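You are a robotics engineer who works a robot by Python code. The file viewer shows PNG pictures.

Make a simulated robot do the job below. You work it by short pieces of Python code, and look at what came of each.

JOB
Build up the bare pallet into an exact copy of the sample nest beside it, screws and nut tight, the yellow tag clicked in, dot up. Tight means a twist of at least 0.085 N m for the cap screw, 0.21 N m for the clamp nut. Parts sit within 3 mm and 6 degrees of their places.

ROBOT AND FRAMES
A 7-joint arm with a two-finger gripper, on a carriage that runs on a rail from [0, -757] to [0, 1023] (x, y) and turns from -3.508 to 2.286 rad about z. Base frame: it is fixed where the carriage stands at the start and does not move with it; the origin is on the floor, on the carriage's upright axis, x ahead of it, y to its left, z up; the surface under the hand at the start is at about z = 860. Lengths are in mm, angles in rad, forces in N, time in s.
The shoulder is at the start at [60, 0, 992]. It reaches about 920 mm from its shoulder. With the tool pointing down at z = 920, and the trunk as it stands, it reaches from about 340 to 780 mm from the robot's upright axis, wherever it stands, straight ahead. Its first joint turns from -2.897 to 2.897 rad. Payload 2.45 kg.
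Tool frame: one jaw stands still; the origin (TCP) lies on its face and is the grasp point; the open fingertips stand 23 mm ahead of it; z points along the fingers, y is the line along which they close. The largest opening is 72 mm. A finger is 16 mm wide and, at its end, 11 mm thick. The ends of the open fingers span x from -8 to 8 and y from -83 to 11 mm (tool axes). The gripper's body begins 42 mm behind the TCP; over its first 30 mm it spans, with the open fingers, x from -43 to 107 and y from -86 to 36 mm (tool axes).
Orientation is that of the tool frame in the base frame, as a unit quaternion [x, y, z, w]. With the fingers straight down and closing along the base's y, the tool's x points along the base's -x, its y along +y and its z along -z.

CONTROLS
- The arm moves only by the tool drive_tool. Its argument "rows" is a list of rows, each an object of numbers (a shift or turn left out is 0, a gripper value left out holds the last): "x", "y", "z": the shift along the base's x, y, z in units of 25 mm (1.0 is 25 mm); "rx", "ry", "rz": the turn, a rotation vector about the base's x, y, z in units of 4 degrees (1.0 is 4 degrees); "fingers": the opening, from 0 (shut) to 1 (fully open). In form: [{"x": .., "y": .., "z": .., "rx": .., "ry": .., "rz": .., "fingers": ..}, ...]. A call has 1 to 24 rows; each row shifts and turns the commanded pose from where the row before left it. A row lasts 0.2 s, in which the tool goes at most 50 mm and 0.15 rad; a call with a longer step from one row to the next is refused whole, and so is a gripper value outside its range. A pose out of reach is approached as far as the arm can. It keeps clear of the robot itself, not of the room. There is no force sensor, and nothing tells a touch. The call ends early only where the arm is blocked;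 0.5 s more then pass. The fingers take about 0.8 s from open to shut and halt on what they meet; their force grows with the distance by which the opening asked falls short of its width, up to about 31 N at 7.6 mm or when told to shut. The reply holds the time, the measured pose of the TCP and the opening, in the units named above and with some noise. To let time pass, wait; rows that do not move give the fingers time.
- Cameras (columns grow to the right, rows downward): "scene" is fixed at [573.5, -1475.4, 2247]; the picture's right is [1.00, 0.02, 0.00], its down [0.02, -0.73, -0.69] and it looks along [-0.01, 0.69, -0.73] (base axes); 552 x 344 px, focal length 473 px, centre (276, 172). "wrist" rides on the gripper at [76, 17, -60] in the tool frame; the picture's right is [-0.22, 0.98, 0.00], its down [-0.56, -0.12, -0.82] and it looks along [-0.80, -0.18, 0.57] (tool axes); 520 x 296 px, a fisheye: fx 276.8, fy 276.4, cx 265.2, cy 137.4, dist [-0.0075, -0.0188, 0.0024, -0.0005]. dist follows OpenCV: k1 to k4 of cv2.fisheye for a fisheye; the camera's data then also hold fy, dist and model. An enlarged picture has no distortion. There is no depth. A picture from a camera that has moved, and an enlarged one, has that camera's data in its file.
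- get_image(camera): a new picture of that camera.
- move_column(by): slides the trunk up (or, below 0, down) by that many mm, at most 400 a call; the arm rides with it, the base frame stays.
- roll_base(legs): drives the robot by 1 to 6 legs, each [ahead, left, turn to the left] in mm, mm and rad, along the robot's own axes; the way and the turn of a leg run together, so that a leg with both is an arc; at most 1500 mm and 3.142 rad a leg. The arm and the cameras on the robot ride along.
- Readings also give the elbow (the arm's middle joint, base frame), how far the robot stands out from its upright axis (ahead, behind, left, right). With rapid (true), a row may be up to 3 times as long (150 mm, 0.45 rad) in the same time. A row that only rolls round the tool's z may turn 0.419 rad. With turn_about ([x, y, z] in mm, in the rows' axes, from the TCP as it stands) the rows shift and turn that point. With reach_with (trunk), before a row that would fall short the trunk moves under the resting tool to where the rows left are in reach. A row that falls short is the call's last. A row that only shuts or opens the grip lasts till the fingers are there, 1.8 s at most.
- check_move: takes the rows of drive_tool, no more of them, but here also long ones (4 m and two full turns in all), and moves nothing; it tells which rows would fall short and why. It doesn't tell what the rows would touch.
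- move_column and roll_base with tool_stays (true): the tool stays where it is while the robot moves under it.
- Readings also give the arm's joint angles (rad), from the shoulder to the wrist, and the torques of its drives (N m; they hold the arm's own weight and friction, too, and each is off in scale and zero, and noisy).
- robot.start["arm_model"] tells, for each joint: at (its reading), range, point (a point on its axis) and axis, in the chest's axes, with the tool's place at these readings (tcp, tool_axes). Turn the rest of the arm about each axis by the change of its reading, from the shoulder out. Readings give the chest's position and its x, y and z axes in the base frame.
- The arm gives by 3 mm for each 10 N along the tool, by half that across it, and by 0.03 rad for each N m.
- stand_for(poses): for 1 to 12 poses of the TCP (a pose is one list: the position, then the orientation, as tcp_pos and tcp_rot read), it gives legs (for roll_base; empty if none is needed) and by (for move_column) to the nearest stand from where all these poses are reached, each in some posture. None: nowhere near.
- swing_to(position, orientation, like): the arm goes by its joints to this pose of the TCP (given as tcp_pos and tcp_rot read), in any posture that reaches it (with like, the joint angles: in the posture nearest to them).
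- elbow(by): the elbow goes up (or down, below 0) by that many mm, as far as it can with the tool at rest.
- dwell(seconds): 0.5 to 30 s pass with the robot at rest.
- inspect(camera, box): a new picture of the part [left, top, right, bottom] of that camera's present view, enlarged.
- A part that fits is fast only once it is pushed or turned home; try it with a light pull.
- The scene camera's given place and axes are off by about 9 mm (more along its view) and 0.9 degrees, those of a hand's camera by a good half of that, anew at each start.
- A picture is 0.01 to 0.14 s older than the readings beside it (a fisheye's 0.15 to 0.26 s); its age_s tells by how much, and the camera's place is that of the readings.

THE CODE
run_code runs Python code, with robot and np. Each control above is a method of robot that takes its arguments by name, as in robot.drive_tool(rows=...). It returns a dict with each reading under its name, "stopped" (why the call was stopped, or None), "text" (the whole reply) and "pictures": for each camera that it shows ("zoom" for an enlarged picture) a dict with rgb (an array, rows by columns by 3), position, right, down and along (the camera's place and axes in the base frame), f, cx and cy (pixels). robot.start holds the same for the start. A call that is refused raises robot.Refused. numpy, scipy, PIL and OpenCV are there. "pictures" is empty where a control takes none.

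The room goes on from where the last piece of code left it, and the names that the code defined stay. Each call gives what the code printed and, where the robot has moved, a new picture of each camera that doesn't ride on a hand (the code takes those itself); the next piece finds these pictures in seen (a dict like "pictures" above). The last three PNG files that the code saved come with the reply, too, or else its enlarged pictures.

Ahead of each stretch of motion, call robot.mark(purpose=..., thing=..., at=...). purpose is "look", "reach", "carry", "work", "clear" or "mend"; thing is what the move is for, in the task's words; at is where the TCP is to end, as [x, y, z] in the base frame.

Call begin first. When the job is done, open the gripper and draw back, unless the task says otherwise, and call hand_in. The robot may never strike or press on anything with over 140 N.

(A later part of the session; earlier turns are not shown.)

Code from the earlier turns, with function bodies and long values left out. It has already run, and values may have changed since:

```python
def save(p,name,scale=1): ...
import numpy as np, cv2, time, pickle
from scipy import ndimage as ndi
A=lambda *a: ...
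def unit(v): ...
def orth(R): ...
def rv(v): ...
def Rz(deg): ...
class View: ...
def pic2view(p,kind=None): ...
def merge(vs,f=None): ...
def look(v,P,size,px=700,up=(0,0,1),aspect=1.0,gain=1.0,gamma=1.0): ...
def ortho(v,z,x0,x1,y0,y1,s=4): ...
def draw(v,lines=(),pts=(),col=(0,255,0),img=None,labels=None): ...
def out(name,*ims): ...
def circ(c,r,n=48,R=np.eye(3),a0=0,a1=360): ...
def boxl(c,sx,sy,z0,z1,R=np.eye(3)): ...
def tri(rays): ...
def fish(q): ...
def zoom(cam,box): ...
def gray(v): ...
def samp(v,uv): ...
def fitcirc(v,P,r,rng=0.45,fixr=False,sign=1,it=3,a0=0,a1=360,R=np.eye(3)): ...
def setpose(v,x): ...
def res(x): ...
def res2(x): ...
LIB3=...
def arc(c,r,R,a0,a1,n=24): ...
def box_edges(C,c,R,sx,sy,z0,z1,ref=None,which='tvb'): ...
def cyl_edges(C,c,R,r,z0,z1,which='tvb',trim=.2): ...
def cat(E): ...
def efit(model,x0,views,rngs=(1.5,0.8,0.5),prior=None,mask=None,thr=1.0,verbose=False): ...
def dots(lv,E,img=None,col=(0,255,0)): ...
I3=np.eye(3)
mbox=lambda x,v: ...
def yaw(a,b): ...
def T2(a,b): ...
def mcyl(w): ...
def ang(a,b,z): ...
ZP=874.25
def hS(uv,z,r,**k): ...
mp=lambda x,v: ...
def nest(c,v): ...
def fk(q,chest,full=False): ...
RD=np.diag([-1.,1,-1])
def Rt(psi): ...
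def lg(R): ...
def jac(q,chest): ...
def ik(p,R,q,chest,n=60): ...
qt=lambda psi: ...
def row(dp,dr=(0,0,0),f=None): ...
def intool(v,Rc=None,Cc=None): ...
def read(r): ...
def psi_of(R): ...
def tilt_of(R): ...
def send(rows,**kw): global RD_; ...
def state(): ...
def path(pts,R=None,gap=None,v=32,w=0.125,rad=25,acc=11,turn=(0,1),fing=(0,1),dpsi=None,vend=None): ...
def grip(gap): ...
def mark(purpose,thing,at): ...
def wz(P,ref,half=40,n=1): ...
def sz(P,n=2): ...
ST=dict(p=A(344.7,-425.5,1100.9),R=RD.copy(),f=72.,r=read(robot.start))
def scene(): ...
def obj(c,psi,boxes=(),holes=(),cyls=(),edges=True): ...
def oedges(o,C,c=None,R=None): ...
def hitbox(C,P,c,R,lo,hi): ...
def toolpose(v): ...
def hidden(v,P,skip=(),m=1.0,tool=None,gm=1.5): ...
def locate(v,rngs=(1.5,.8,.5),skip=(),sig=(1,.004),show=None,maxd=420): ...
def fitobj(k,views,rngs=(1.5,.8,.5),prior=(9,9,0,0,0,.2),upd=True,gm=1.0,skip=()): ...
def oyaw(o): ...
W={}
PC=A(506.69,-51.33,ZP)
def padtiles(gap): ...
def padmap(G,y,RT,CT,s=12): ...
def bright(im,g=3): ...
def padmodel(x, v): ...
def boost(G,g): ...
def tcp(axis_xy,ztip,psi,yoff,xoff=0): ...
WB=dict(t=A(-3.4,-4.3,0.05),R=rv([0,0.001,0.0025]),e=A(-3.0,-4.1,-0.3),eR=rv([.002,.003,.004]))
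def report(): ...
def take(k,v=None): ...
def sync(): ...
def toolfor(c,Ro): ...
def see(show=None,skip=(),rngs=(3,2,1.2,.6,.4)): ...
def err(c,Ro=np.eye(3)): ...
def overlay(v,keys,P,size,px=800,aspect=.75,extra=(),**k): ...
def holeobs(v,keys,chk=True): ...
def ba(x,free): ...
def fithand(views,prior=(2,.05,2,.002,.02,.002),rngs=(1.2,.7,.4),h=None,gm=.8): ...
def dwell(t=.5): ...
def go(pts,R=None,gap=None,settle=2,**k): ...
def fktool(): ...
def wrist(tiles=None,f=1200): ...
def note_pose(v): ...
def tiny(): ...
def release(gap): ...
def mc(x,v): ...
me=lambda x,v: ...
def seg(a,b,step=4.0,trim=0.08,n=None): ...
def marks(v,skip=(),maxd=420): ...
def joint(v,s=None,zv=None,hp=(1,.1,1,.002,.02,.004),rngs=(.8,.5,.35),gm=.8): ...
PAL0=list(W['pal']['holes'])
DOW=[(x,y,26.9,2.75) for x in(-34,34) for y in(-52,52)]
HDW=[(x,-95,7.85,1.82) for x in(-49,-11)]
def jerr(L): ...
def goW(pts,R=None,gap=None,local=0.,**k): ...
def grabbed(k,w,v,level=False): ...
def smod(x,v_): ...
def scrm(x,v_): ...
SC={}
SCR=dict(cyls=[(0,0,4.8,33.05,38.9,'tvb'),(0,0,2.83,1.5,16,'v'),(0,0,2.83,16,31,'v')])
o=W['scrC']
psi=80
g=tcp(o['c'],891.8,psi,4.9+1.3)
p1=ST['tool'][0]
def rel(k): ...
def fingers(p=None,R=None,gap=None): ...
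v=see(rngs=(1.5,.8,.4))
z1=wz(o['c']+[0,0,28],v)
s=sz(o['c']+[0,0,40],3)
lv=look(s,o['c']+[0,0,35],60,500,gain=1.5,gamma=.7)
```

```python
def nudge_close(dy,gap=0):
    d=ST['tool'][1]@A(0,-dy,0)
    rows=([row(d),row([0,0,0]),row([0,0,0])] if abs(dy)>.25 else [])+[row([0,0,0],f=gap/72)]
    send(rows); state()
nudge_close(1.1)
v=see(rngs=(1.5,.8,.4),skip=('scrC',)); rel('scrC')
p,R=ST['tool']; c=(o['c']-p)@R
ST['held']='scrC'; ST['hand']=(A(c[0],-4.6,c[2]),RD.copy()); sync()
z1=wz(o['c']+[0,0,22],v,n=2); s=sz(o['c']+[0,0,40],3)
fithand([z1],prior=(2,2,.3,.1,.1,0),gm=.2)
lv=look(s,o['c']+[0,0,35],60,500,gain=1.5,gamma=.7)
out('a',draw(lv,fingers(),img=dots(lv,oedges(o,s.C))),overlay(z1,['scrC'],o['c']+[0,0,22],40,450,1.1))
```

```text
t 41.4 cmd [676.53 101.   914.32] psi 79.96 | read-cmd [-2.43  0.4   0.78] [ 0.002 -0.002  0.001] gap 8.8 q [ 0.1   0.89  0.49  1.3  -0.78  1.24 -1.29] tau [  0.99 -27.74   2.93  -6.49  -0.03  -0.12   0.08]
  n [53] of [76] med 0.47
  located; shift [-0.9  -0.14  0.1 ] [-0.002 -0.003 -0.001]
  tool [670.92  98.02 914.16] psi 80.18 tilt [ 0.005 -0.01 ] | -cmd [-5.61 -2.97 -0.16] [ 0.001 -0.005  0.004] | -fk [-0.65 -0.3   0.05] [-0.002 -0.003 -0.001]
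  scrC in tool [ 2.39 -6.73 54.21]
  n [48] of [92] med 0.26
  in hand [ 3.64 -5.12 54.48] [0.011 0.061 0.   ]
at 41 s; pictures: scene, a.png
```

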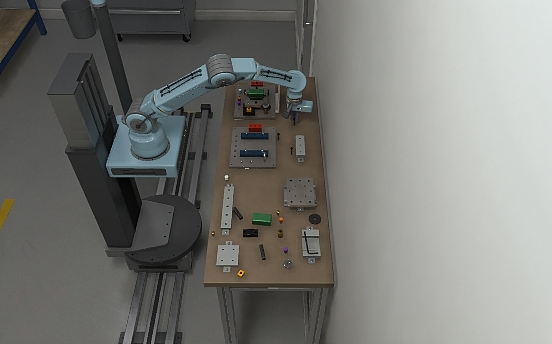

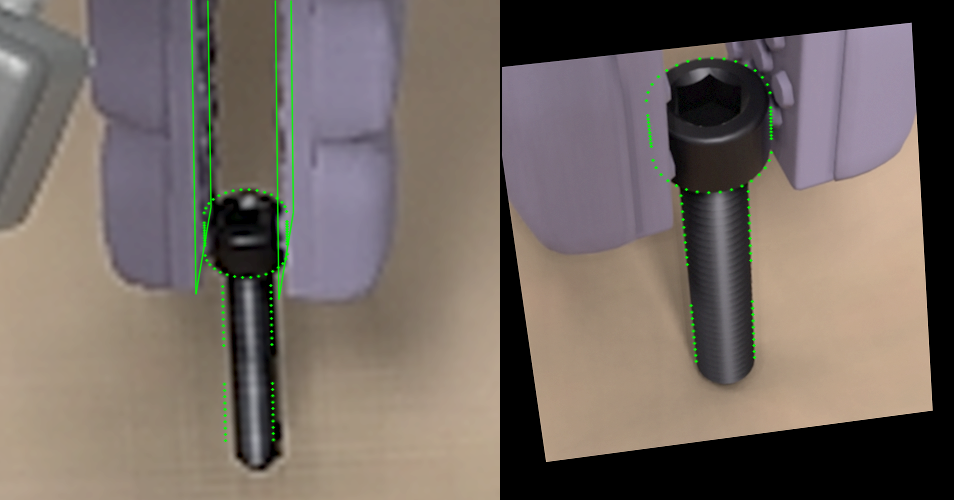

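```python
ST['hand']=(A(1.5,-6.1,54.3),rv([.045,0,0])@RD)
fithand([z1,s],prior=(2,2,.3,.1,.1,0),gm=.2)
hole=W['red']['c']+[0,0,28]; hole[:2]=(hole[:2]+PC[:2]+[0,95])/2
def toolfor_axis(tip,psi):
    """tool pose that holds the round part upright with its foot at tip"""
    c,Rh=ST['hand']; a=Rt(psi)@Rh[:,2]; ax=np.cross(a,[0,0,1]); R=rv(ax*np.arcsin(min(1,np.linalg.norm(ax)))/max(np.linalg.norm(ax),1e-9))@Rt(psi)
    return A(tip)-R@c,R
def erra(c):
    o=W[ST['held']]; print('  foot - goal',(o['c']-A(c)).round(2),'lean deg',np.degrees(o['R'][:2,2]).round(2))
psi=165
p,R=toolfor_axis(hole+[0,0,3],psi); p1=ST['tool'][0]
print(robot.check_move(rows=[row([0,0,60]),row(p-p1-[0,0,60],[0,0,np.radians(85)])])['text'])
mark('carry','cap screw',toolfor_axis(hole-[0,0,28],psi)[0])
goW([p1+[0,0,62],[p[0],p[1],p1[2]+62],p],R,rad=24,turn=(.15,.9),acc=6)
v=see(show='b'); s=sz(o['c']+[0,0,15],4); z1=wz(o['c']+[0,0,20],v,n=2)
z1=joint(v,s,z1,hp=(2,2,.5,.1,.1,0),rngs=(2,1.2,.6,.35),gm=.2); erra(hole)
lv=look(s,o['c']+[0,0,15],60,500,gain=1.5,gamma=.7)
out('a',draw(lv,fingers(),img=dots(lv,oedges(o,s.C)+oedges(W['red'],s.C))),overlay(z1,['scrC','red'],o['c']+[0,0,18],40,450,1.1))
```

```text
n [47, 57] of [92, 92] med 0.27
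  in hand [ 1.75 -5.83 55.32] [ 0.023  0.028 -0.001]
every row is in reach
19 rows; t 45.7 cmd [508.79  43.37 960.42] psi 164.87 | read-cmd [0.01 0.73 0.58] [ 0.002 -0.002 -0.003] gap 8.8 q [ 0.53  0.57  0.87  1.94 -0.84  1.08 -2.54] tau [  1.17 -18.85   3.98  -6.62   0.12  -0.17   0.05]
  n [426] of [534] med 1.15
  located; shift [ 0.06 -1.47  0.68] [-0.003 -0.005 -0.003]
  tool [504.73  40.32 960.66] psi 164.78 tilt [-0.017  0.026] | -cmd [-4.06 -3.05  0.25] [-0.002 -0.006 -0.001] | -fk [ 0.44 -1.47  0.25] [-0.003 -0.005 -0.003]
  n [422, 44, 35] of [537, 92, 92] med 0.97
  tool [504.8   40.38 960.64] psi 164.79 tilt [-0.018  0.026] | -cmd [-3.99 -2.99  0.22] [-0.002 -0.005 -0.001] | -fk [ 0.51 -1.4   0.22] [-0.003 -0.004 -0.002]
  in hand [ 2.67 -5.28 55.1 ] [ 0.014  0.049 -0.001]
  foot - goal [0.53 0.17 3.13] lean deg [-1.39  0.96]
at 46 s; pictures: scene, b.png, a.png
```

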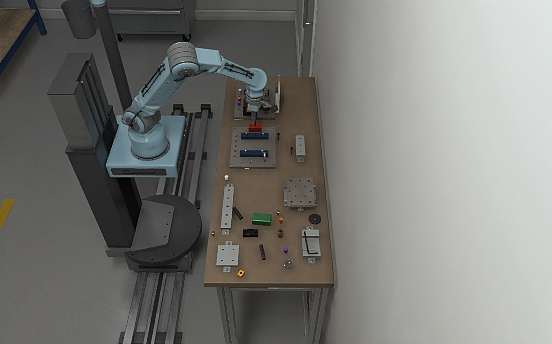

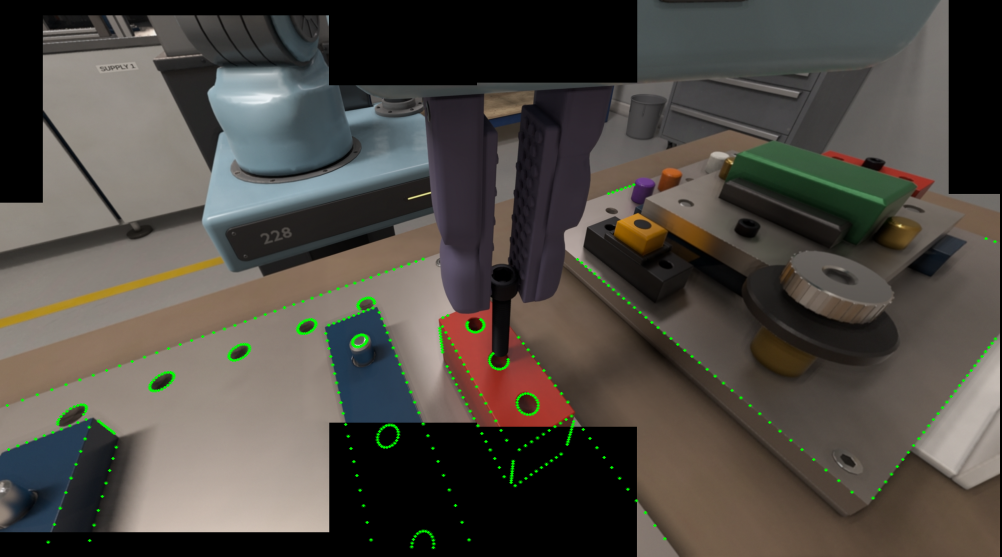

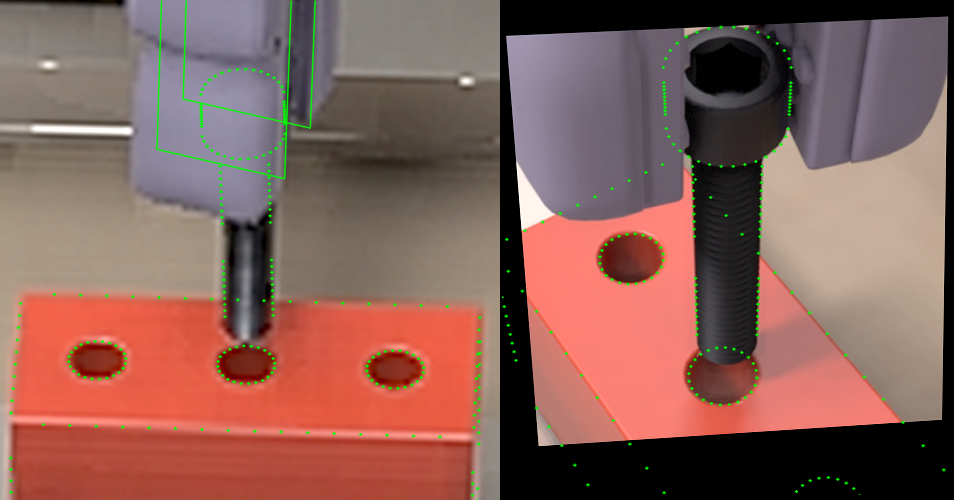

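```python
def scr_edges(C,c,R,d):
    return cyl_edges(C,c,R,d[0],d[2],d[3],'tvb')+cyl_edges(C,c,R,d[1],1.5,11,'v',.02)+cyl_edges(C,c,R,d[1],11,21,'v',.02)+cyl_edges(C,c,R,d[1],21,31,'v',.02)+cyl_edges(C,c,R,d[4],0.05,1,'b')[:1]
SD=A(4.96,2.9,33.1,38.8,2.4)
def fitscrew(k,views,dp=(.1,.1,.2,.2,.3),pz=.6,lean=.1,rngs=(1.2,.6,.35)):
    o=W[k]; c0=o['c'].copy(); R0=o['R'].copy()
    def m(x,w):
        d=SD+x[5:10]
        if w.kind=='scene': d=d+[x[10],x[10],-x[10],x[10],x[10]]
        E=scr_edges(w.C,c0+x[:3],rv([x[3],x[4],0])@R0,d)
        E[-1]=(E[-1][0][4:12],E[-1][1][4:12]); return E
    x=efit(m,np.zeros(11),views,rngs,prior=[3,3,pz,lean,lean,*dp,.3],mask=lambda w,P,uv:~hidden(w,P,skip=(k,),gm=.3,m=.2),verbose=True,thr=.6)
    o['c']=c0+x[:3]; o['R']=rv([x[3],x[4],0])@R0; print('  dims',(SD+x[5:10]).round(2),x[10].round(2))
    return lambda w:m(x,w)
mm=fitscrew('scrC',[z1,s,s,s]); take('scrC'); erra(hole)
lv=look(s,o['c']+[0,0,12],36,500,gain=1.5,gamma=.7)
out('a',dots(lv,mm(s)),overlay(z1,[],o['c']+[0,0,18],36,450,1.1,extra=mm(z1)))
```

```text
n [87, 42, 42, 42] of [120, 120, 120, 120] med 0.21
  dims [ 4.08  2.93 31.98 38.98  2.21] -0.04
  in hand [ 2.15 -5.41 53.45] [ 0.032 -0.001 -0.002]
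  foot - goal [0.11 0.46 4.79] lean deg [ 1.1  -0.76]
at 46 s; pictures: a.png
```

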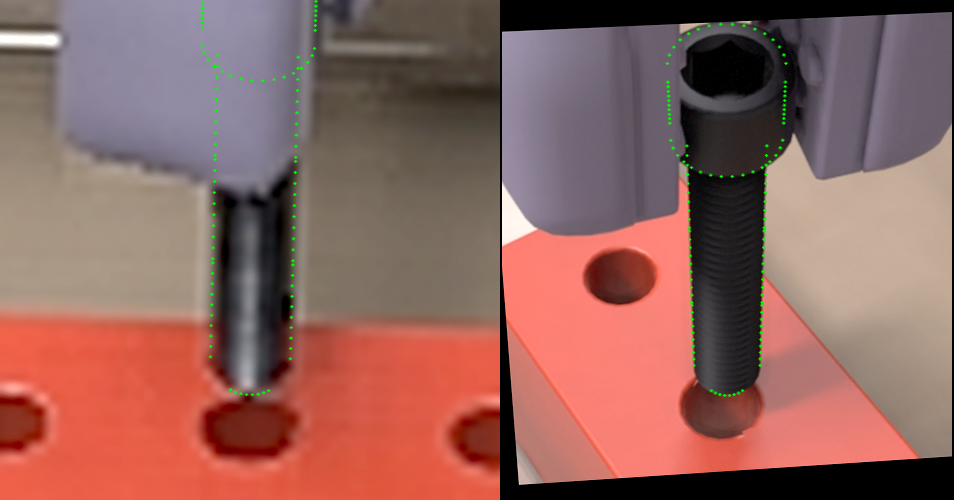

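```python
src=LIB3[LIB3.index('def efit'):LIB3.index('def dots')]
src=src.replace("return np.r_[np.concatenate(r),(y-x0[fr])/pr[fr]]","r=np.concatenate(r); c=max(1.,rng*1.5); return np.r_[np.sign(r)*c*np.sqrt(np.log1p((r/c)**2)),(y-x0[fr])/pr[fr]*PW]").replace("so=least_squares(f,x[fr],loss='cauchy',f_scale=max(1.,rng*1.5)); x[fr]=so.x","so=least_squares(f,x[fr],x_scale='jac',max_nfev=30); x[fr]=so.x")
PW=2.0
open('lib.py','a').write('\nPW=2.0\n'+src); exec(src)
SD=A(4.96,2.92,33.1,38.8,2.25)
mm=fitscrew('scrC',[z1,s,s,s],dp=(.03,.05,.1,.1,.15),rngs=(1.5,1,.6,.35)); take('scrC'); erra(hole)
lv=look(s,o['c']+[0,0,12],36,400,gain=1.5,gamma=.7,aspect=1.2)
out('a',dots(lv,mm(s)),overlay(z1,[],o['c']+[0,0,18],36,450,1.1,extra=mm(z1)))
```

```text
n [69, 42, 42, 42] of [120, 120, 120, 120] med 0.17
  dims [ 4.95  2.93 33.12 38.77  2.23] -0.05
  in hand [ 2.13 -5.42 53.41] [ 0.033 -0.004 -0.002]
  foot - goal [0.09 0.48 4.83] lean deg [ 1.24 -0.88]
at 46 s; pictures: a.png
```

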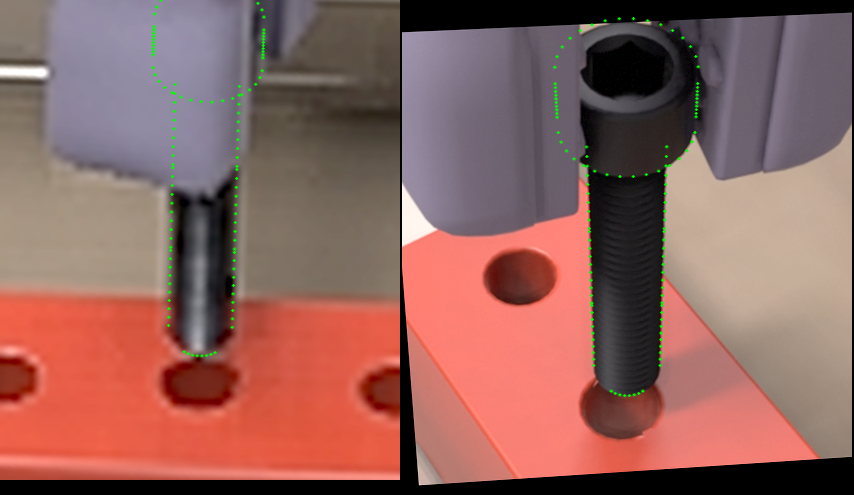

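```python
def wz2(P1,P2,ref,n=2):
    z=merge([wz(P,ref) for P in(P1,P2) for i in range(n)]); z.R=ref.R; z.C=ref.C; z.gap=ref.gap
    z.img=(255*(z.img/255.)**.65).astype(np.uint8); return z
z1=wz2(o['c']+[0,0,34],o['c']+[0,0,6],v)
mm=fitscrew('scrC',[z1,s,s],dp=(.03,.05,.1,.1,.15),rngs=(1.5,1,.6,.35)); take('scrC'); erra(hole)
out('a',overlay(z1,[],o['c']+[0,0,18],30,520,1.4,extra=mm(z1),gain=1.3,gamma=1))
```

```text
n [73, 54, 54] of [120, 120, 120] med 0.24
  dims [ 4.94  2.91 33.12 38.75  2.15] -0.05
  in hand [ 2.11 -5.41 53.57] [ 0.032 -0.002 -0.002]
  foot - goal [0.07 0.47 4.67] lean deg [ 1.11 -0.77]
at 46 s; pictures: a.png
```

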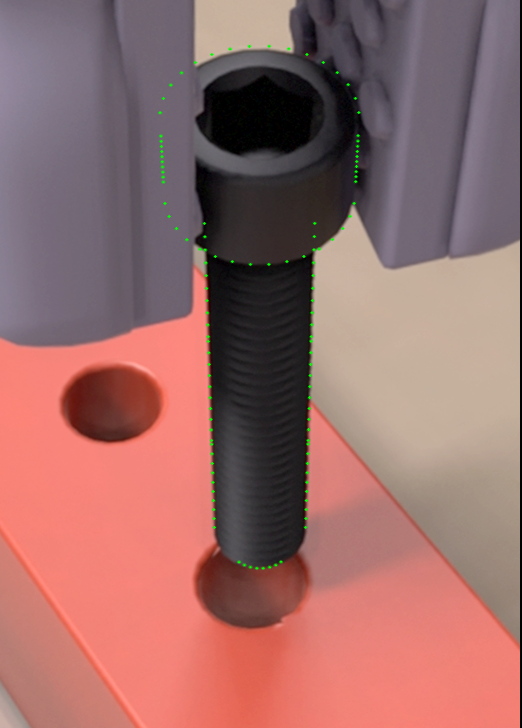

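```python
def look_screw(k,goal,pic=True,z=1.):
    global v,s,z1,mm
    o=W[k]; v=see(rngs=(2,1.2,.6,.4)); s=sz(o['c']+[0,0,15],3); z1=wz2(o['c']+[0,0,34],o['c']+[0,0,6],v,1)
    mm=fitscrew(k,[z1,s,s],dp=(.02,.02,.05,.05,.05),pz=z,lean=.02); take(k); erra(goal)
    lv=look(s,o['c']+[0,0,14],40,360,gain=1.5,gamma=.7,aspect=1.3)
    out('a',dots(lv,mm(s)),overlay(z1,[],o['c']+[0,0,18],34,360,1.3,extra=mm(z1),gain=1.3,gamma=1))
SD=A(4.94,2.91,33.12,38.7,2.15)
p,R=toolfor_axis(hole+[0,0,1.2],psi)
goW([p],R,local=1,acc=3)
look_screw('scrC',hole)
```

```text
3 rows; t 46.8 cmd [507.69  43.62 956.94] psi 165.08 | read-cmd [-0.49  0.58  0.06] [-0.001  0.002 -0.001] gap 8.8 q [ 0.52  0.56  0.86  1.96 -0.86  1.06 -2.52] tau [  1.22 -17.5    3.5   -5.61   0.02  -0.04   0.08]
  n [412] of [524] med 1.05
  located; shift [0.08 0.52 0.2 ] [-0.006 -0.002  0.003]
  tool [503.62  40.01 957.  ] psi 165.33 tilt [-0.035  0.015] | -cmd [-4.06 -3.6   0.06] [-0.006  0.003  0.004] | -fk [ 0.08  0.   -0.12] [-0.006 -0.002  0.003]
  n [74, 57, 57] of [120, 120, 120] med 0.43
  dims [ 4.93  2.9  33.13 38.68  2.13] -0.04
  in hand [ 2.42 -5.33 53.38] [ 0.032  0.001 -0.002]
  foot - goal [-0.25 -0.95  1.19] lean deg [0.32 0.26]
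at 47 s; pictures: scene, a.png
```

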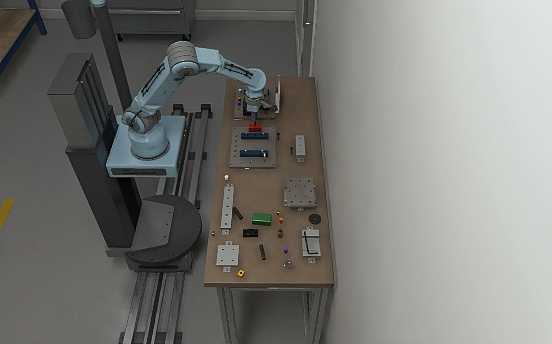

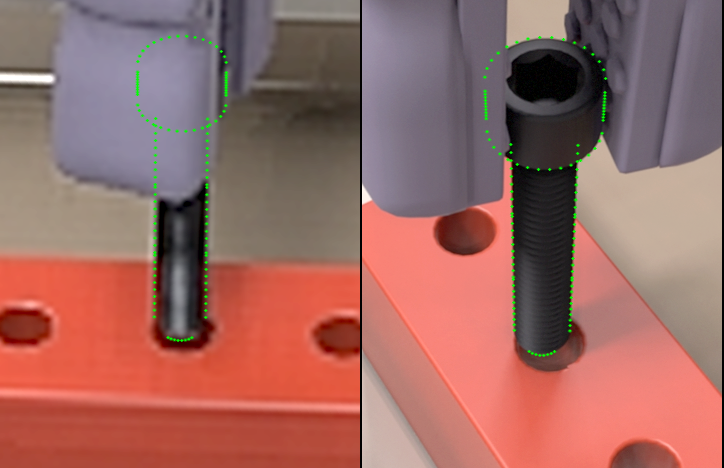

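```python
p0_=ST['p'].copy()
go([p0_+[.25,.8,-.2],p0_+[.25,.8,-4.5]],v=2,acc=2,rad=.3)
look_screw('scrC',hole)
```

```text
4 rows; t 48.1 cmd [507.94  44.42 952.44] psi 165.08 | read-cmd [0.06 0.98 0.06] [-0.001  0.002 -0.001] gap 8.8 q [ 0.53  0.58  0.87  1.96 -0.88  1.06 -2.5 ] tau [  1.03 -17.63   4.44  -5.95   0.09   0.07   0.05]
  n [428] of [525] med 1.04
  located; shift [-0.2  -0.05 -0.04] [-0.003 -0.005  0.002]
  tool [504.04  40.73 953.39] psi 165.17 tilt [-0.031  0.011] | -cmd [-3.9  -3.68  0.95] [-0.002 -0.001  0.002] | -fk [ 0.01 -0.34 -0.46] [-0.003 -0.005  0.002]
  n [74, 56, 56] of [120, 120, 120] med 0.47
  dims [ 4.94  2.92 33.11 38.7   2.14] -0.02
  in hand [ 1.94 -5.48 53.52] [ 0.034 -0.007 -0.002]
  foot - goal [-0.05  0.22 -2.54] lean deg [ 0.53 -0.2 ]
at 48 s; pictures: scene, a.png
```

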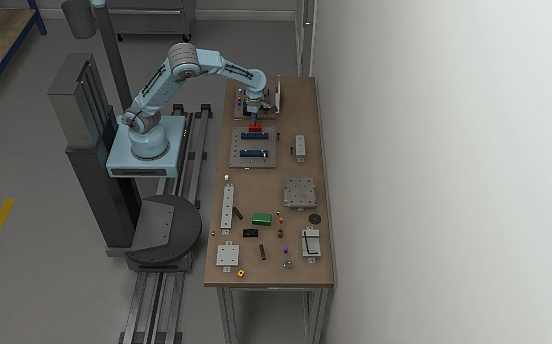

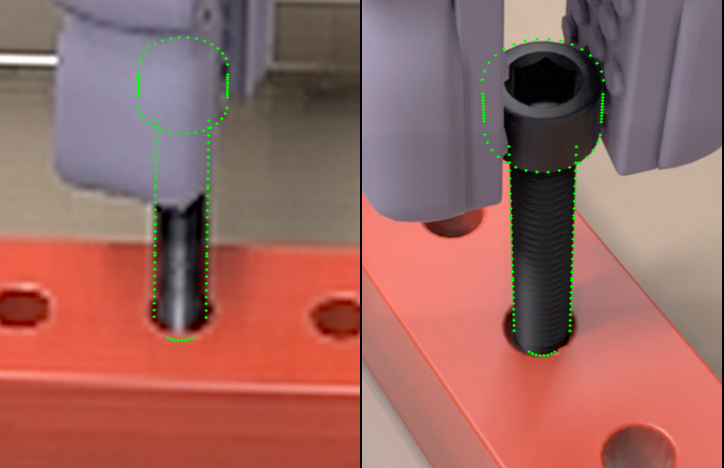

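```python
p0_=ST['p'].copy()
go([p0_+[0,-.1,-27.5]],v=8,acc=3)
v=see(rngs=(2,1.2,.6,.4)); erra(hole)
z1=wz2(o['c']+[0,0,36],o['c']+[0,0,30],v,1); s=sz(hole,2)
out('a',overlay(z1,['scrC'],o['c']+[0,0,32],34,500,.9,gain=1.3,gamma=1),overlay(s,['red'],hole,70,450,1))
```

```text
6 rows; t 49.8 cmd [507.94  44.32 924.94] psi 165.08 | read-cmd [-0.94 -0.32  2.46] [-0.001  0.002 -0.003] gap 8.4 q [ 0.5   0.62  0.83  1.98 -0.91  0.99 -2.44] tau [  1.06 -17.27   3.06  -4.78   0.08  -0.18   0.06]
  n [396] of [439] med 1.15
  located; shift [ 0.06 -0.57 -0.67] [-0.002 -0.001  0.001]
  tool [505.12  40.16 927.63] psi 165.17 tilt [-0.03   0.013] | -cmd [-2.82 -4.15  2.69] [-0.     0.001  0.002] | -fk [ 0.08 -0.76 -0.81] [-0.002 -0.001  0.001]
  foot - goal [  0.93  -0.26 -28.3 ] lean deg [ 0.64 -0.3 ]
at 50 s; pictures: scene, a.png
```

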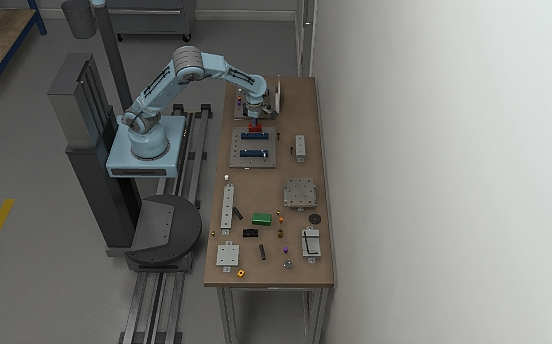

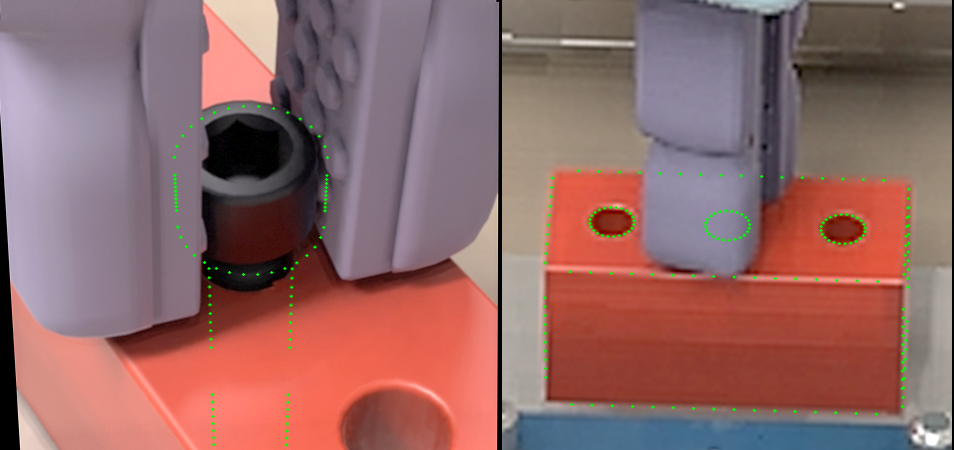

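```python
def head_edges(C,c,R=I3,w='tvb'): return cyl_edges(C,c,R,4.95,-5.6,0,w)
def fithead(z,c0,prior=(2,2,1),rngs=(1.2,.7,.35),w='tvb'):
    x=efit(lambda x,q:head_edges(q.C,x,I3,w),c0,[z],rngs,prior=prior,mask=lambda q,P,uv:~hidden(q,P,skip=list(W),gm=.3),verbose=True,thr=.6); return x
AX=PC+[0,95,0]
hd=fithead(z1,[AX[0],AX[1],ZP+38.7],prior=(1,1,.3)); print('head top - axis',(hd-AX).round(2))
p,R=ST['tool']; hin=(hd-[0,0,3]-p)@R; print('head in hand',hin.round(2))
def turnrows(deg,dz=0,w=8.3,ramp=3,shift=(0,0,0)):
    n=int(np.ceil(abs(deg)/w))+ramp-1; k=np.minimum(np.minimum(np.arange(1,n+1),np.arange(n,0,-1))/ramp,1); k=k/k.sum()
    sh=np.zeros(n); sh[:3]=1/3
    return [row(A(0,0,dz*a)+A(shift)*b,[0,0,np.radians(deg*a)]) for a,b in zip(k,sh)]
ta=ST['R']@hin; sh=(AX-WB['e']-(ST['p']+ta)); sh[2]=0; print('shift',sh)
rows=turnrows(-165,-.45,shift=sh)
print(robot.check_move(rows=[row([0,0,0],[0,0,np.radians(-30)]) for i in range(11)])['text'])
print(ST['raw']['text'].split('\n')[7])
out('a',overlay(z1,[],hd-[0,0,3],26,400,.9,gain=1.3,gamma=1,extra=head_edges(z1.C,hd)))
```

```text
n [13] of [52] med 0.61
head top - axis [ 0.49 -0.57 38.56]
head in hand [ 1.33 -3.94 17.7 ]
shift [0.072 0.51  0.   ]
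every row is in reach
joints allow a turn about the tool's z of: [6.283, -0.698]
at 50 s; pictures: scene, a.png
```

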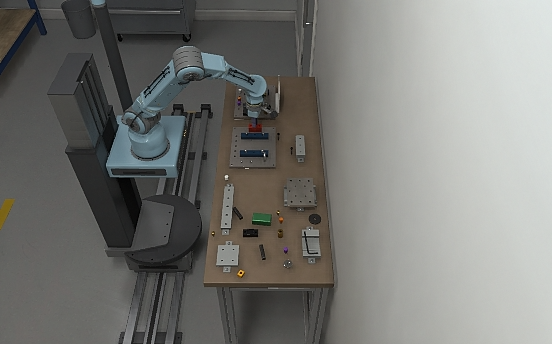

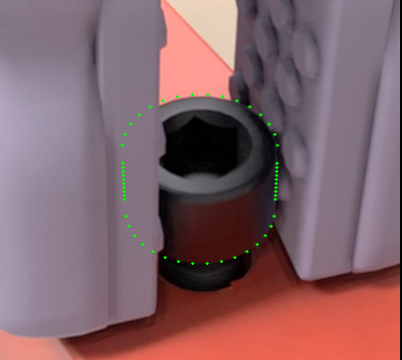

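```python
hin[1]=-4.15; ta=ST['R']@hin
rows=turnrows(-325,-.6,shift=sh)
n=len(rows)//2
for part in(rows[:n],rows[n:]+[row([0,0,0])]*2):
    ok=send(part,turn_about=(ST['R']@hin).tolist()); state()
    if not ok or ST['r']['gap']<7.5: break
ST['held']=None; W['scrC']['cyls']=[]
v=see(rngs=(2,1.2,.6,.4))
z1=wz2(AX+[0,0,36],AX+[0,0,30],v,1)
hd=fithead(z1,[AX[0],AX[1],ZP+38],prior=(.2,.2,2)); print('head top - axis',(hd-AX).round(2))
p,R=ST['tool']; print('head in hand',((hd-[0,0,3]-p)@R).round(2))
out('a',overlay(z1,[],hd-[0,0,3],26,400,.9,gain=1.3,gamma=1,extra=head_edges(z1.C,hd)))
```

```text
t 54.4 cmd [511.24  51.62 924.64] psi 2.58 | read-cmd [-0.14 -0.32  2.16] [-0.005 -0.001  0.001] gap 8.4 q [ 0.04  0.48  0.19  1.99 -0.3   0.79 -0.05] tau [ -0.03 -17.27   0.93  -5.21   0.13  -0.18   0.02]
t 59.0 cmd [510.2   44.17 924.34] psi -159.92 | read-cmd [0.9  0.13 1.86] [ 0.    -0.003  0.004] gap 8.4 q [-0.59  0.55 -0.64  2.    0.21  0.85  2.26] tau [  0.03 -18.09  -2.34  -4.23   0.21   0.48  -0.01]
  n [606] of [688] med 1.22
  located; shift [ 0.56 -0.03  0.04] [-0.002 -0.003  0.005]
  tool [507.36  40.05 926.46] psi -159.27 tilt [-0.032 -0.014] | -cmd [-2.84 -4.12  2.12] [-0.001 -0.007  0.011] | -fk [ 0.77 -0.51 -0.15] [-0.002 -0.003  0.005]
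  n [12] of [52] med 0.45
head top - axis [ 0.04 -0.01 37.01]
head in hand [ 0.64 -4.23 18.07]
at 59 s; pictures: scene, a.png
```

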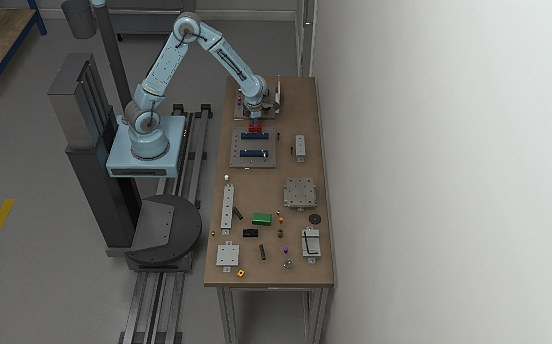

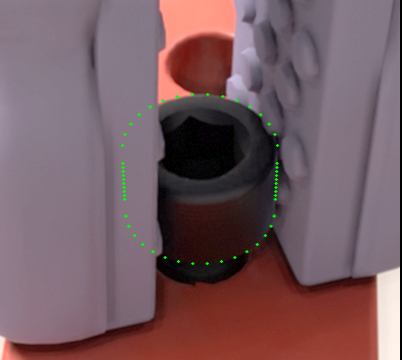

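```python
def rollrows(deg,w=22,ramp=3):
    n=int(np.ceil(abs(deg)/w))+ramp-1; k=np.minimum(np.minimum(np.arange(1,n+1),np.arange(n,0,-1))/ramp,1); k=k/k.sum()
    z=ST['R'][:,2]*np.sign(ST['R'][2,2])
    return [row([0,0,0],z*np.radians(deg*a)) for a in k]
def plan(*steps):
    """chain several path() pieces into one list of rows without moving"""
    keep=(ST['p'].copy(),ST['R'].copy()); rows=[]
    for f in steps:
        rs=f(); rows+=rs
        for w in rs: ST['p']=ST['p']+25*A(w['x'],w['y'],w['z']); ST['R']=rv(np.radians(4*A(w['rx'],w['ry'],w['rz'])))@ST['R']
    ST['p'],ST['R']=keep; return rows
def cmdpose(p,R): return A(p)-WB['e'],WB['eR'].T@R
def regrip(ax,r,ztip,zlift,psi1,back,gap,margin=1.5):
    """open, lift, roll back by about 'back' degrees to psi1, come down beside the part"""
    grip(gap)
    psi0=psi_of(WB['eR']@ST['R']); d=(psi1-psi0-back+180)%360-180+back
    p1,R1=cmdpose(tcp(ax,ztip,psi1,r+margin),Rt(psi1)); up=A(p1[0],p1[1],zlift+23-WB['e'][2])
    a=ST['p']+ST['R']@A(0,1.2,0)+[0,0,2]
    rows=plan(lambda:path([a,[a[0],a[1],up[2]-1],up],Rz(-d)@R1,v=6,acc=5,rad=2,dpsi=0),lambda:rollrows(d),lambda:path([p1],v=5,acc=4))
    ok=send(rows+[row([0,0,0])]*2); print(len(rows),'rows',end=' '); state(); ST['tool']=fktool(); return ok
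def look_head(AX,ztop,name='a'):
    global v,z1,hd
    v=see(rngs=(2,1.2,.6,.4)); z1=wz2(AX+[0,0,ztop],AX+[0,0,ztop-4],v,1)
    hd=fithead(z1,AX+[0,0,ztop],prior=(.25,.25,2),rngs=(2,1.2,.6,.35)); p,R=ST['tool']; hin=(hd-[0,0,3]-p)@R
    print('  head top - axis',(hd-AX).round(2),'in hand',hin.round(2),'tips',round(p[2]-23-ZP,2))
    out(name,overlay(z1,[],hd-[0,0,3],26,400,.9,gain=1.3,gamma=1,extra=head_edges(z1.C,hd))); return hin
mark('work','cap screw',tcp(AX,ZP+29,-178,4.3))
regrip(AX,5,ZP+30.6,ZP+40.5,178,338,16)
hin=look_head(AX,37.2)
```

```text
t 59.7 cmd [510.2   44.17 924.34] psi -159.92 | read-cmd [ 0.9  -0.27  1.86] [-0.003  0.003 -0.003] gap 16.6 q [-0.59  0.55 -0.64  1.99  0.21  0.86  2.26] tau [ -0.29 -17.54  -2.19  -4.87   0.19   0.72   0.1 ]
26 rows t 65.8 cmd [509.86  41.27 927.55] psi 177.89 | read-cmd [0.64 1.63 0.65] [ 0.001 -0.003  0.005] gap 16.6 q [ 0.53  0.62  0.85  1.99 -0.89  0.95 -2.68] tau [  1.17 -18.1    4.18  -5.5    0.11  -0.08   0.  ]
  n [454] of [506] med 1.1
  located; shift [ 0.3  -0.83  0.6 ] [-0.001 -0.003 -0.003]
  tool [506.98  38.06 929.08] psi 178.08 tilt [ 0.002 -0.005] | -cmd [-2.88 -3.21  1.53] [ 0.003 -0.004  0.003] | -fk [ 0.54 -0.67  0.37] [-0.001 -0.003 -0.003]
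  n [30] of [52] med 0.36
  head top - axis [-0.09 -0.15 36.61] in hand [-0.68 -5.39 21.23] tips 31.83
at 66 s; pictures: scene, a.png
```

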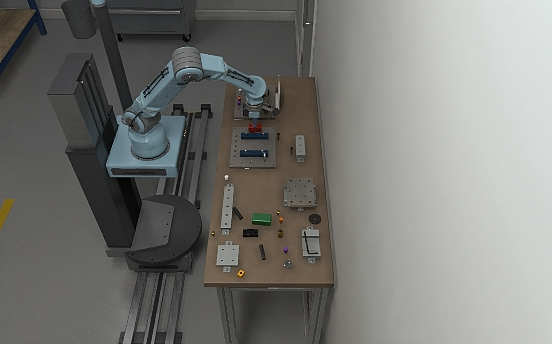

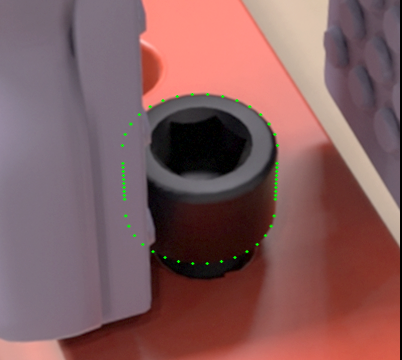

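```python
def stroke(AX,r,hin,deg,feed,dz=0,give=.7,w=8.3):
    """close on the part, then turn it clockwise about its axis"""
    h=A(hin[0],-(r-give),hin[2]); p,R=ST['tool']
    tgt=AX-WB['e']-ST['R']@h; d=tgt-ST['p']; d[2]=dz
    send([row(d),row([0,0,0]),row([0,0,0],f=0)]); print('closed:',d.round(2),end=' '); state()
    rows=turnrows(-deg,-feed,w=w); out_=[]
    for i in range(0,len(rows),23):
        part=rows[i:i+23]+([row([0,0,0])]*2 if i+23>=len(rows) else [])
        ok=send(part,turn_about=(ST['R']@h).tolist()); state()
        if not ok or ST['r']['gap']<2*r-3: return False
    return True
stroke(AX,5,A(0,0,20),356,1.1,dz=-1.2)
hin=look_head(AX,35.4)
```

```text
closed: [ 0.04  2.21 -1.2 ] t 66.9 cmd [509.91  43.48 926.35] psi 177.89 | read-cmd [-1.01  0.02  1.15] [0.001 0.001 0.003] gap 8.9 q [ 0.52  0.62  0.84  1.99 -0.89  0.95 -2.67] tau [ -0.27 -18.35   4.8   -4.74   0.3   -0.26   0.07]
t 71.9 cmd [510.43  52.05 925.79] psi -4.25 | read-cmd [ 1.07 -0.75  1.01] [-0.004  0.001  0.004] gap 8.9 q [-0.05  0.48  0.08  1.98 -0.27  0.8   0.04] tau [ -0.56 -19.98   0.72  -5.89   0.35   0.29   0.1 ]
t 76.7 cmd [510.2   43.48 925.25] psi -178.11 | read-cmd [ 0.9  -0.48  1.85] [-0.004 -0.001 -0.001] gap 8.4 q [-0.64  0.58 -0.73  1.99  0.31  0.9   2.46] tau [ -0.5  -19.77  -2.82  -6.68   0.69   0.42   0.1 ]
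  n [472] of [521] med 1.01
  located; shift [ 0.34 -1.31  0.7 ] [-0.001 -0.002 -0.003]
  tool [507.46  39.24 926.71] psi -178.14 tilt [-0.005 -0.005] | -cmd [-2.75 -4.24  1.46] [-0.004 -0.004 -0.001] | -fk [ 0.5  -1.14  0.55] [-0.001 -0.002 -0.003]
  n [11] of [52] med 0.58
  head top - axis [-0.07 -0.15 35.66] in hand [-0.8  -4.4  19.78] tips 29.46
at 77 s; pictures: scene, a.png
```

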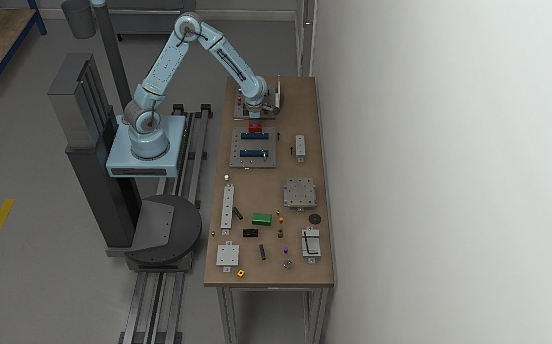

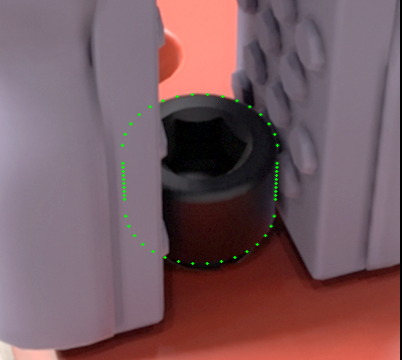

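```python
regrip(AX,5,ZP+29.2,ZP+39.5,178,356,16,margin=2.0)
hin=look_head(AX,35.6,'a'); tips=ST['tool'][0][2]-23-ZP
assert hin[1]<-4.9 and 28.8<tips<31.5
stroke(AX,5,A(0,0,20),356,1.0,dz=min(0,30.0-tips))
hin=look_head(AX,34.6,'b')
```

```text
t 77.3 cmd [510.2   43.48 925.25] psi -178.11 | read-cmd [ 0.9  -0.88  2.15] [ 0.001 -0.003 -0.003] gap 15.5 q [-0.64  0.58 -0.73  1.99  0.31  0.9   2.46] tau [ -0.88 -18.47  -2.8   -6.09   0.5    0.57   0.1 ]
27 rows t 83.5 cmd [509.85  40.77 926.15] psi 177.89 | read-cmd [-0.05  1.73  1.95] [-0.003 -0.001  0.003] gap 15.5 q [ 0.49  0.6   0.8   1.99 -0.86  0.93 -2.7 ] tau [  0.82 -18.91   3.95  -5.8    0.04  -0.02   0.06]
  n [459] of [506] med 1.1
  located; shift [ 0.14 -0.67  0.85] [-0.001 -0.002 -0.004]
  tool [506.89  37.93 927.77] psi 178.10 tilt [-0.003 -0.006] | -cmd [-2.95 -2.85  1.62] [-0.002 -0.005  0.004] | -fk [ 0.33 -0.39  0.73] [-0.001 -0.002 -0.004]
  n [30] of [52] med 0.34
  head top - axis [-0.05 -0.16 35.62] in hand [-0.56 -5.63 20.88] tips 30.52
closed: [ 0.06  2.72 -0.52] t 84.7 cmd [509.91  43.49 925.63] psi 177.89 | read-cmd [-0.41  0.11  1.77] [-0.005 -0.003  0.003] gap 8.5 q [ 0.49  0.6   0.8   1.99 -0.86  0.93 -2.69] tau [ -0.38 -18.49   4.55  -5.77   0.35  -0.18   0.02]
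t 89.7 cmd [510.43  52.04 925.12] psi -4.25 | read-cmd [-0.43 -0.44  2.88] [ 0.001  0.001 -0.002] gap 8.5 q [-0.07  0.48  0.06  1.98 -0.25  0.8   0.02] tau [ -0.31 -19.66   1.35  -7.3    0.47  -0.18   0.09]
t 94.5 cmd [510.21  43.49 924.63] psi -178.11 | read-cmd [-0.11 -0.39  2.07] [-0.003 -0.003 -0.003] gap 8.2 q [-0.68  0.6  -0.78  1.99  0.34  0.92  2.43] tau [ -0.47 -19.5   -4.26  -6.38   0.3    0.53   0.06]
  n [470] of [520] med 1.03
  located; shift [ 1.06 -1.08  0.04] [ 0.    -0.001  0.003]
  tool [507.53  39.19 926.95] psi -178.03 tilt [-0.003 -0.003] | -cmd [-2.68 -4.29  2.32] [-0.002 -0.002  0.002] | -fk [ 1.04 -1.27 -0.  ] [ 0.    -0.001  0.003]
  n [10] of [52] med 1.24
  head top - axis [ 0.09  0.1  34.54] in hand [-0.65 -4.67 21.14] tips 29.7
at 95 s; pictures: scene, a.png, b.png
```

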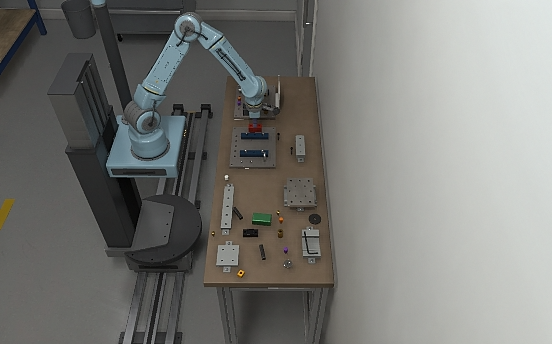

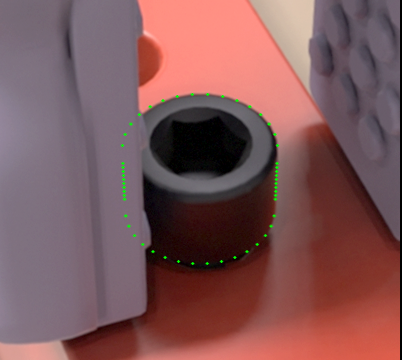

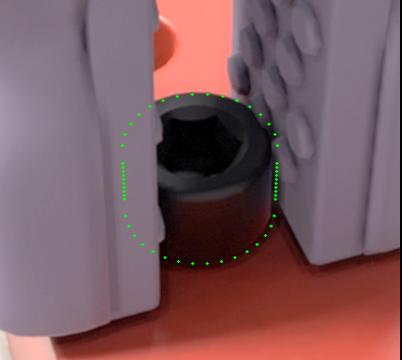

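```python
def hexang(z,hd,r0=2.9):
    """angle (deg, mod 60, world) of the socket's corners"""
    t=np.radians(np.arange(0,360,2.)); D=np.c_[np.cos(t),np.sin(t),0*t]; ph=np.arctan2(*(z.C-hd)[1::-1])
    rr=np.linspace(2.2,3.3,12); P=hd+[0,0,-.1]+D[:,None]*rr[None,:,None]
    I=samp(z,z.proj(P)).mean((1,2)); w=(np.cos(t-ph)<.1)*~hidden(z,hd+D*3.3,skip=list(W),gm=0)
    I=I-ndi.uniform_filter1d(I,30,mode='wrap'); c=(w*I*np.exp(6j*t)).sum()/w.sum()
    return (np.degrees(np.angle(-c))/6)%60,abs(c)
def hexrel():
    a,q=hexang(z1,hd); ps=psi_of(ST['tool'][1]); print('  hex world %.1f, against tool %.1f (strength %.1f)'%(a,(a-ps)%60,q)); return a
hexrel()
regrip(AX,5,ZP+28.2,ZP+38.5,178,356,16,margin=2.0)
hin=look_head(AX,34.6,'a'); tips=ST['tool'][0][2]-23-ZP; hexrel()
assert hin[1]<-4.9 and 28.2<tips<31
stroke(AX,5,A(0,0,20),356,0.7,dz=min(0,29.4-tips))
hin=look_head(AX,33.7,'b'); hexrel()
```

```text
hex world 20.7, against tool 18.7 (strength 2.5)
t 95.1 cmd [510.21  43.49 924.63] psi -178.11 | read-cmd [-0.11 -0.89  2.47] [ 0.001  0.001 -0.001] gap 15.7 q [-0.67  0.59 -0.78  1.99  0.34  0.92  2.42] tau [ -0.71 -19.78  -3.36  -6.34   0.56   0.56   0.13]
27 rows t 101.4 cmd [509.85  40.77 925.15] psi 177.89 | read-cmd [-0.25  1.23  2.15] [ 0.001 -0.001 -0.001] gap 15.7 q [ 0.48  0.59  0.77  1.99 -0.82  0.92 -2.72] tau [  1.15 -18.6    3.79  -5.86   0.12  -0.06   0.03]
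  n [457] of [506] med 1.13
  located; shift [ 0.65 -1.46  0.49] [-0.002 -0.004 -0.005]
  tool [507.46  36.6  928.06] psi 177.87 tilt [ 0.002 -0.003] | -cmd [-2.38 -4.18  2.91] [ 0.002 -0.002 -0.   ] | -fk [ 0.97 -1.21  0.2 ] [-0.002 -0.004 -0.005]
  n [34] of [52] med 0.66
  head top - axis [-0.06 -0.15 34.64] in hand [-1.15 -6.85 22.18] tips 30.81
  hex world 15.5, against tool 17.6 (strength 2.5)
closed: [ 0.06  2.72 -1.41] t 102.6 cmd [509.91  43.49 923.74] psi 177.89 | read-cmd [-0.91  0.11  1.56] [-0.001 -0.001  0.003] gap 9.0 q [ 0.47  0.59  0.77  1.99 -0.82  0.92 -2.71] tau [ -1.05 -18.05   4.59  -5.05   0.33  -0.25   0.08]
t 107.6 cmd [510.43  52.04 923.38] psi -4.25 | read-cmd [-0.53  0.16  2.92] [-0.007  0.007  0.004] gap 9.0 q [-0.12  0.48  0.    1.98 -0.22  0.8  -0.02] tau [ -0.55 -18.75   1.15  -8.1    0.43  -0.31   0.09]
t 112.5 cmd [510.21  43.49 923.04] psi -178.11 | read-cmd [0.59 1.71 2.26] [-0.005 -0.005  0.001] gap 8.4 q [-0.7   0.61 -0.82  1.99  0.37  0.94  2.38] tau [ -1.03 -18.65  -3.37  -6.46   0.61   0.38   0.12]
  n [477] of [523] med 1.04
  located; shift [ 0.04 -0.79  0.14] [-0.002 -0.004  0.001]
  tool [507.47  39.32 926.  ] psi -177.90 tilt [-0.004 -0.009] | -cmd [-2.74 -4.17  2.96] [-0.003 -0.008  0.004] | -fk [ 0.28 -0.94 -0.2 ] [-0.002 -0.004  0.001]
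  n [11] of [52] med 0.51
  head top - axis [-0.16 -0.15 33.82] in hand [-0.96 -4.32 20.91] tips 28.75
  hex world 13.6, against tool 11.5 (strength 2.7)
at 113 s; pictures: scene, a.png, b.png
```

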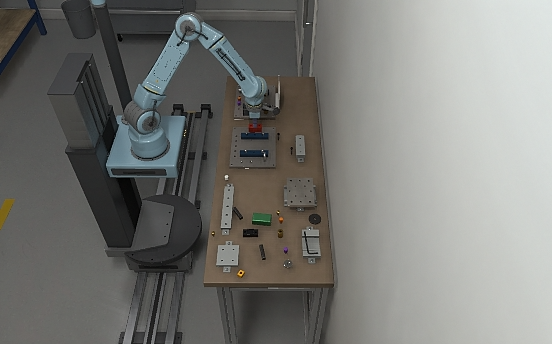

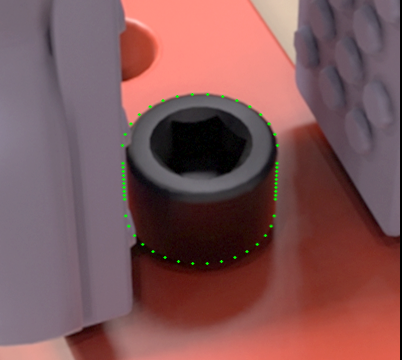

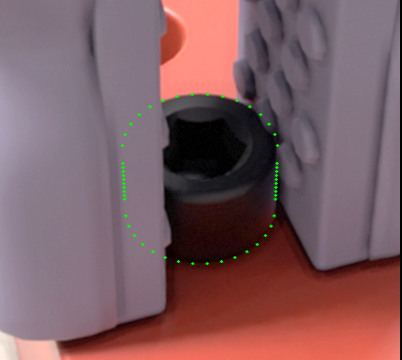

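```python
regrip(AX,5,ZP+27.6,ZP+37.5,-78,100,16,margin=2.0)
hin=look_head(AX,33.7,'a'); tips=ST['tool'][0][2]-23-ZP; hexrel()
```

```text
t 113.1 cmd [510.21  43.49 923.04] psi -178.11 | read-cmd [0.59 1.31 2.36] [ 0.005 -0.003 -0.001] gap 15.5 q [-0.7   0.61 -0.82  1.99  0.38  0.94  2.38] tau [ -1.18 -18.99  -3.32  -6.26   0.71   0.55   0.13]
16 rows t 116.8 cmd [516.94  49.23 924.55] psi -78.11 | read-cmd [1.56 1.57 2.15] [-0.002 -0.002  0.001] gap 15.5 q [-0.37  0.51 -0.34  1.96  0.02  0.84  1.03] tau [  1.   -19.28  -2.03  -5.43   0.02   0.18   0.06]
  n [736] of [741] med 1.06
  located; shift [ 0.01 -0.69 -1.22] [-0.001 -0.001  0.   ]
  tool [514.32  46.28 926.94] psi -77.95 tilt [-0.002  0.001] | -cmd [-2.62 -2.95  2.39] [-0.001  0.     0.003] | -fk [ 0.12 -0.77 -1.13] [-0.001 -0.001  0.   ]
  n [37] of [52] med 0.38
  head top - axis [ 0.   -0.14 33.63] in hand [-1.06 -8.   22.07] tips 29.69
  hex world 12.4, against tool 30.4 (strength 5.1)
at 117 s; pictures: scene, a.png
```

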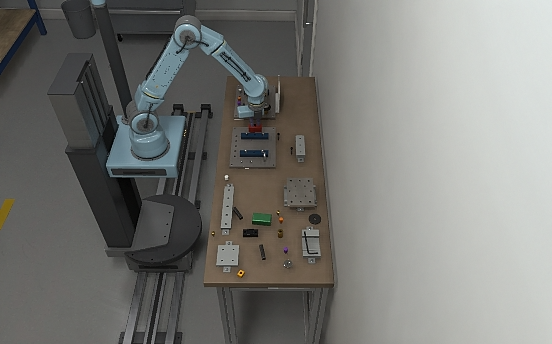

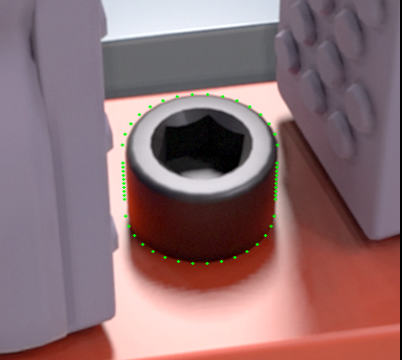

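```python
h=A(-.5,-4.3,21); d=AX-WB['e']-ST['R']@h-ST['p']; d[2]=-.8; d[:2]+=[-.4,-.5]
send([row(d),row([0,0,0]),row([0,0,0],f=0)]); state()
for i in range(2):
    send(turnrows(-45,0,ramp=1),turn_about=(ST['R']@h).tolist()); state()
    z=zoom('wrist',[225,40,305,120])
    v=wrist(); ST['tool']=toolpose(v); locate(v,(2,1.2,.6,.4),sig=(.8,.005)); note_pose(v); z1=wz2(AX+[0,0,33],AX+[0,0,30],v,1)
    hd=fithead(z1,AX+[0,0,33.6],prior=(.25,.25,2)); print((hd-AX).round(2)); hexrel()
    out('ab'[i],overlay(z1,[],hd-[0,0,3],26,400,.9,gain=1.3,gamma=1,extra=head_edges(z1.C,hd)))
```

```text
t 118.0 cmd [513.82  48.66 923.75] psi -78.11 | read-cmd [-0.92  1.14  2.35] [-0.002  0.001 -0.002] gap 8.7 q [-0.37  0.5  -0.34  1.97  0.03  0.83  1.03] tau [  1.07 -19.83  -1.78  -6.61   0.04  -0.26   0.04]
t 119.6 cmd [513.59  45.33 923.75] psi -123.11 | read-cmd [1.01 0.77 1.55] [ 0.001  0.004 -0.001] gap 8.7 q [-0.52  0.54 -0.56  1.97  0.19  0.87  1.64] tau [  1.68 -19.48  -4.56  -6.96  -0.03  -0.17   0.07]
  n [424] of [720] med 1.09
  located; shift [ 0.76  1.29 -1.55] [-0.006  0.006  0.003]
  tool [511.87  43.14 925.97] psi -122.85 tilt [-0.002  0.01 ] | -cmd [-1.72 -2.19  2.22] [-0.002  0.009  0.005] | -fk [ 0.58  0.75 -0.91] [-0.006  0.006  0.003]
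  n [12] of [52] med 0.57
[-0.08  0.21 33.03]
  hex world 28.0, against tool 30.8 (strength 4.8)
t 121.7 cmd [511.08  43.14 923.75] psi -168.11 | read-cmd [0.52 0.66 3.05] [0.003 0.002 0.003] gap 8.1 q [-0.68  0.6  -0.79  1.98  0.35  0.94  2.22] tau [  0.59 -21.56  -5.96  -6.97   0.18  -0.02   0.15]
  n [548] of [589] med 1.09
  located; shift [ 0.04 -0.51 -0.99] [-0.002 -0.001 -0.002]
  tool [508.34  39.39 926.47] psi -167.84 tilt [ 0.004 -0.001] | -cmd [-2.74 -3.75  2.72] [ 0.002 -0.002  0.005] | -fk [ 0.12 -0.47 -1.09] [-0.002 -0.001 -0.002]
  n [10] of [52] med 0.33
[-0.07 -0.1  33.87]
  hex world 25.0, against tool 12.9 (strength 2.8)
at 122 s; pictures: scene, a.png, b.png
```

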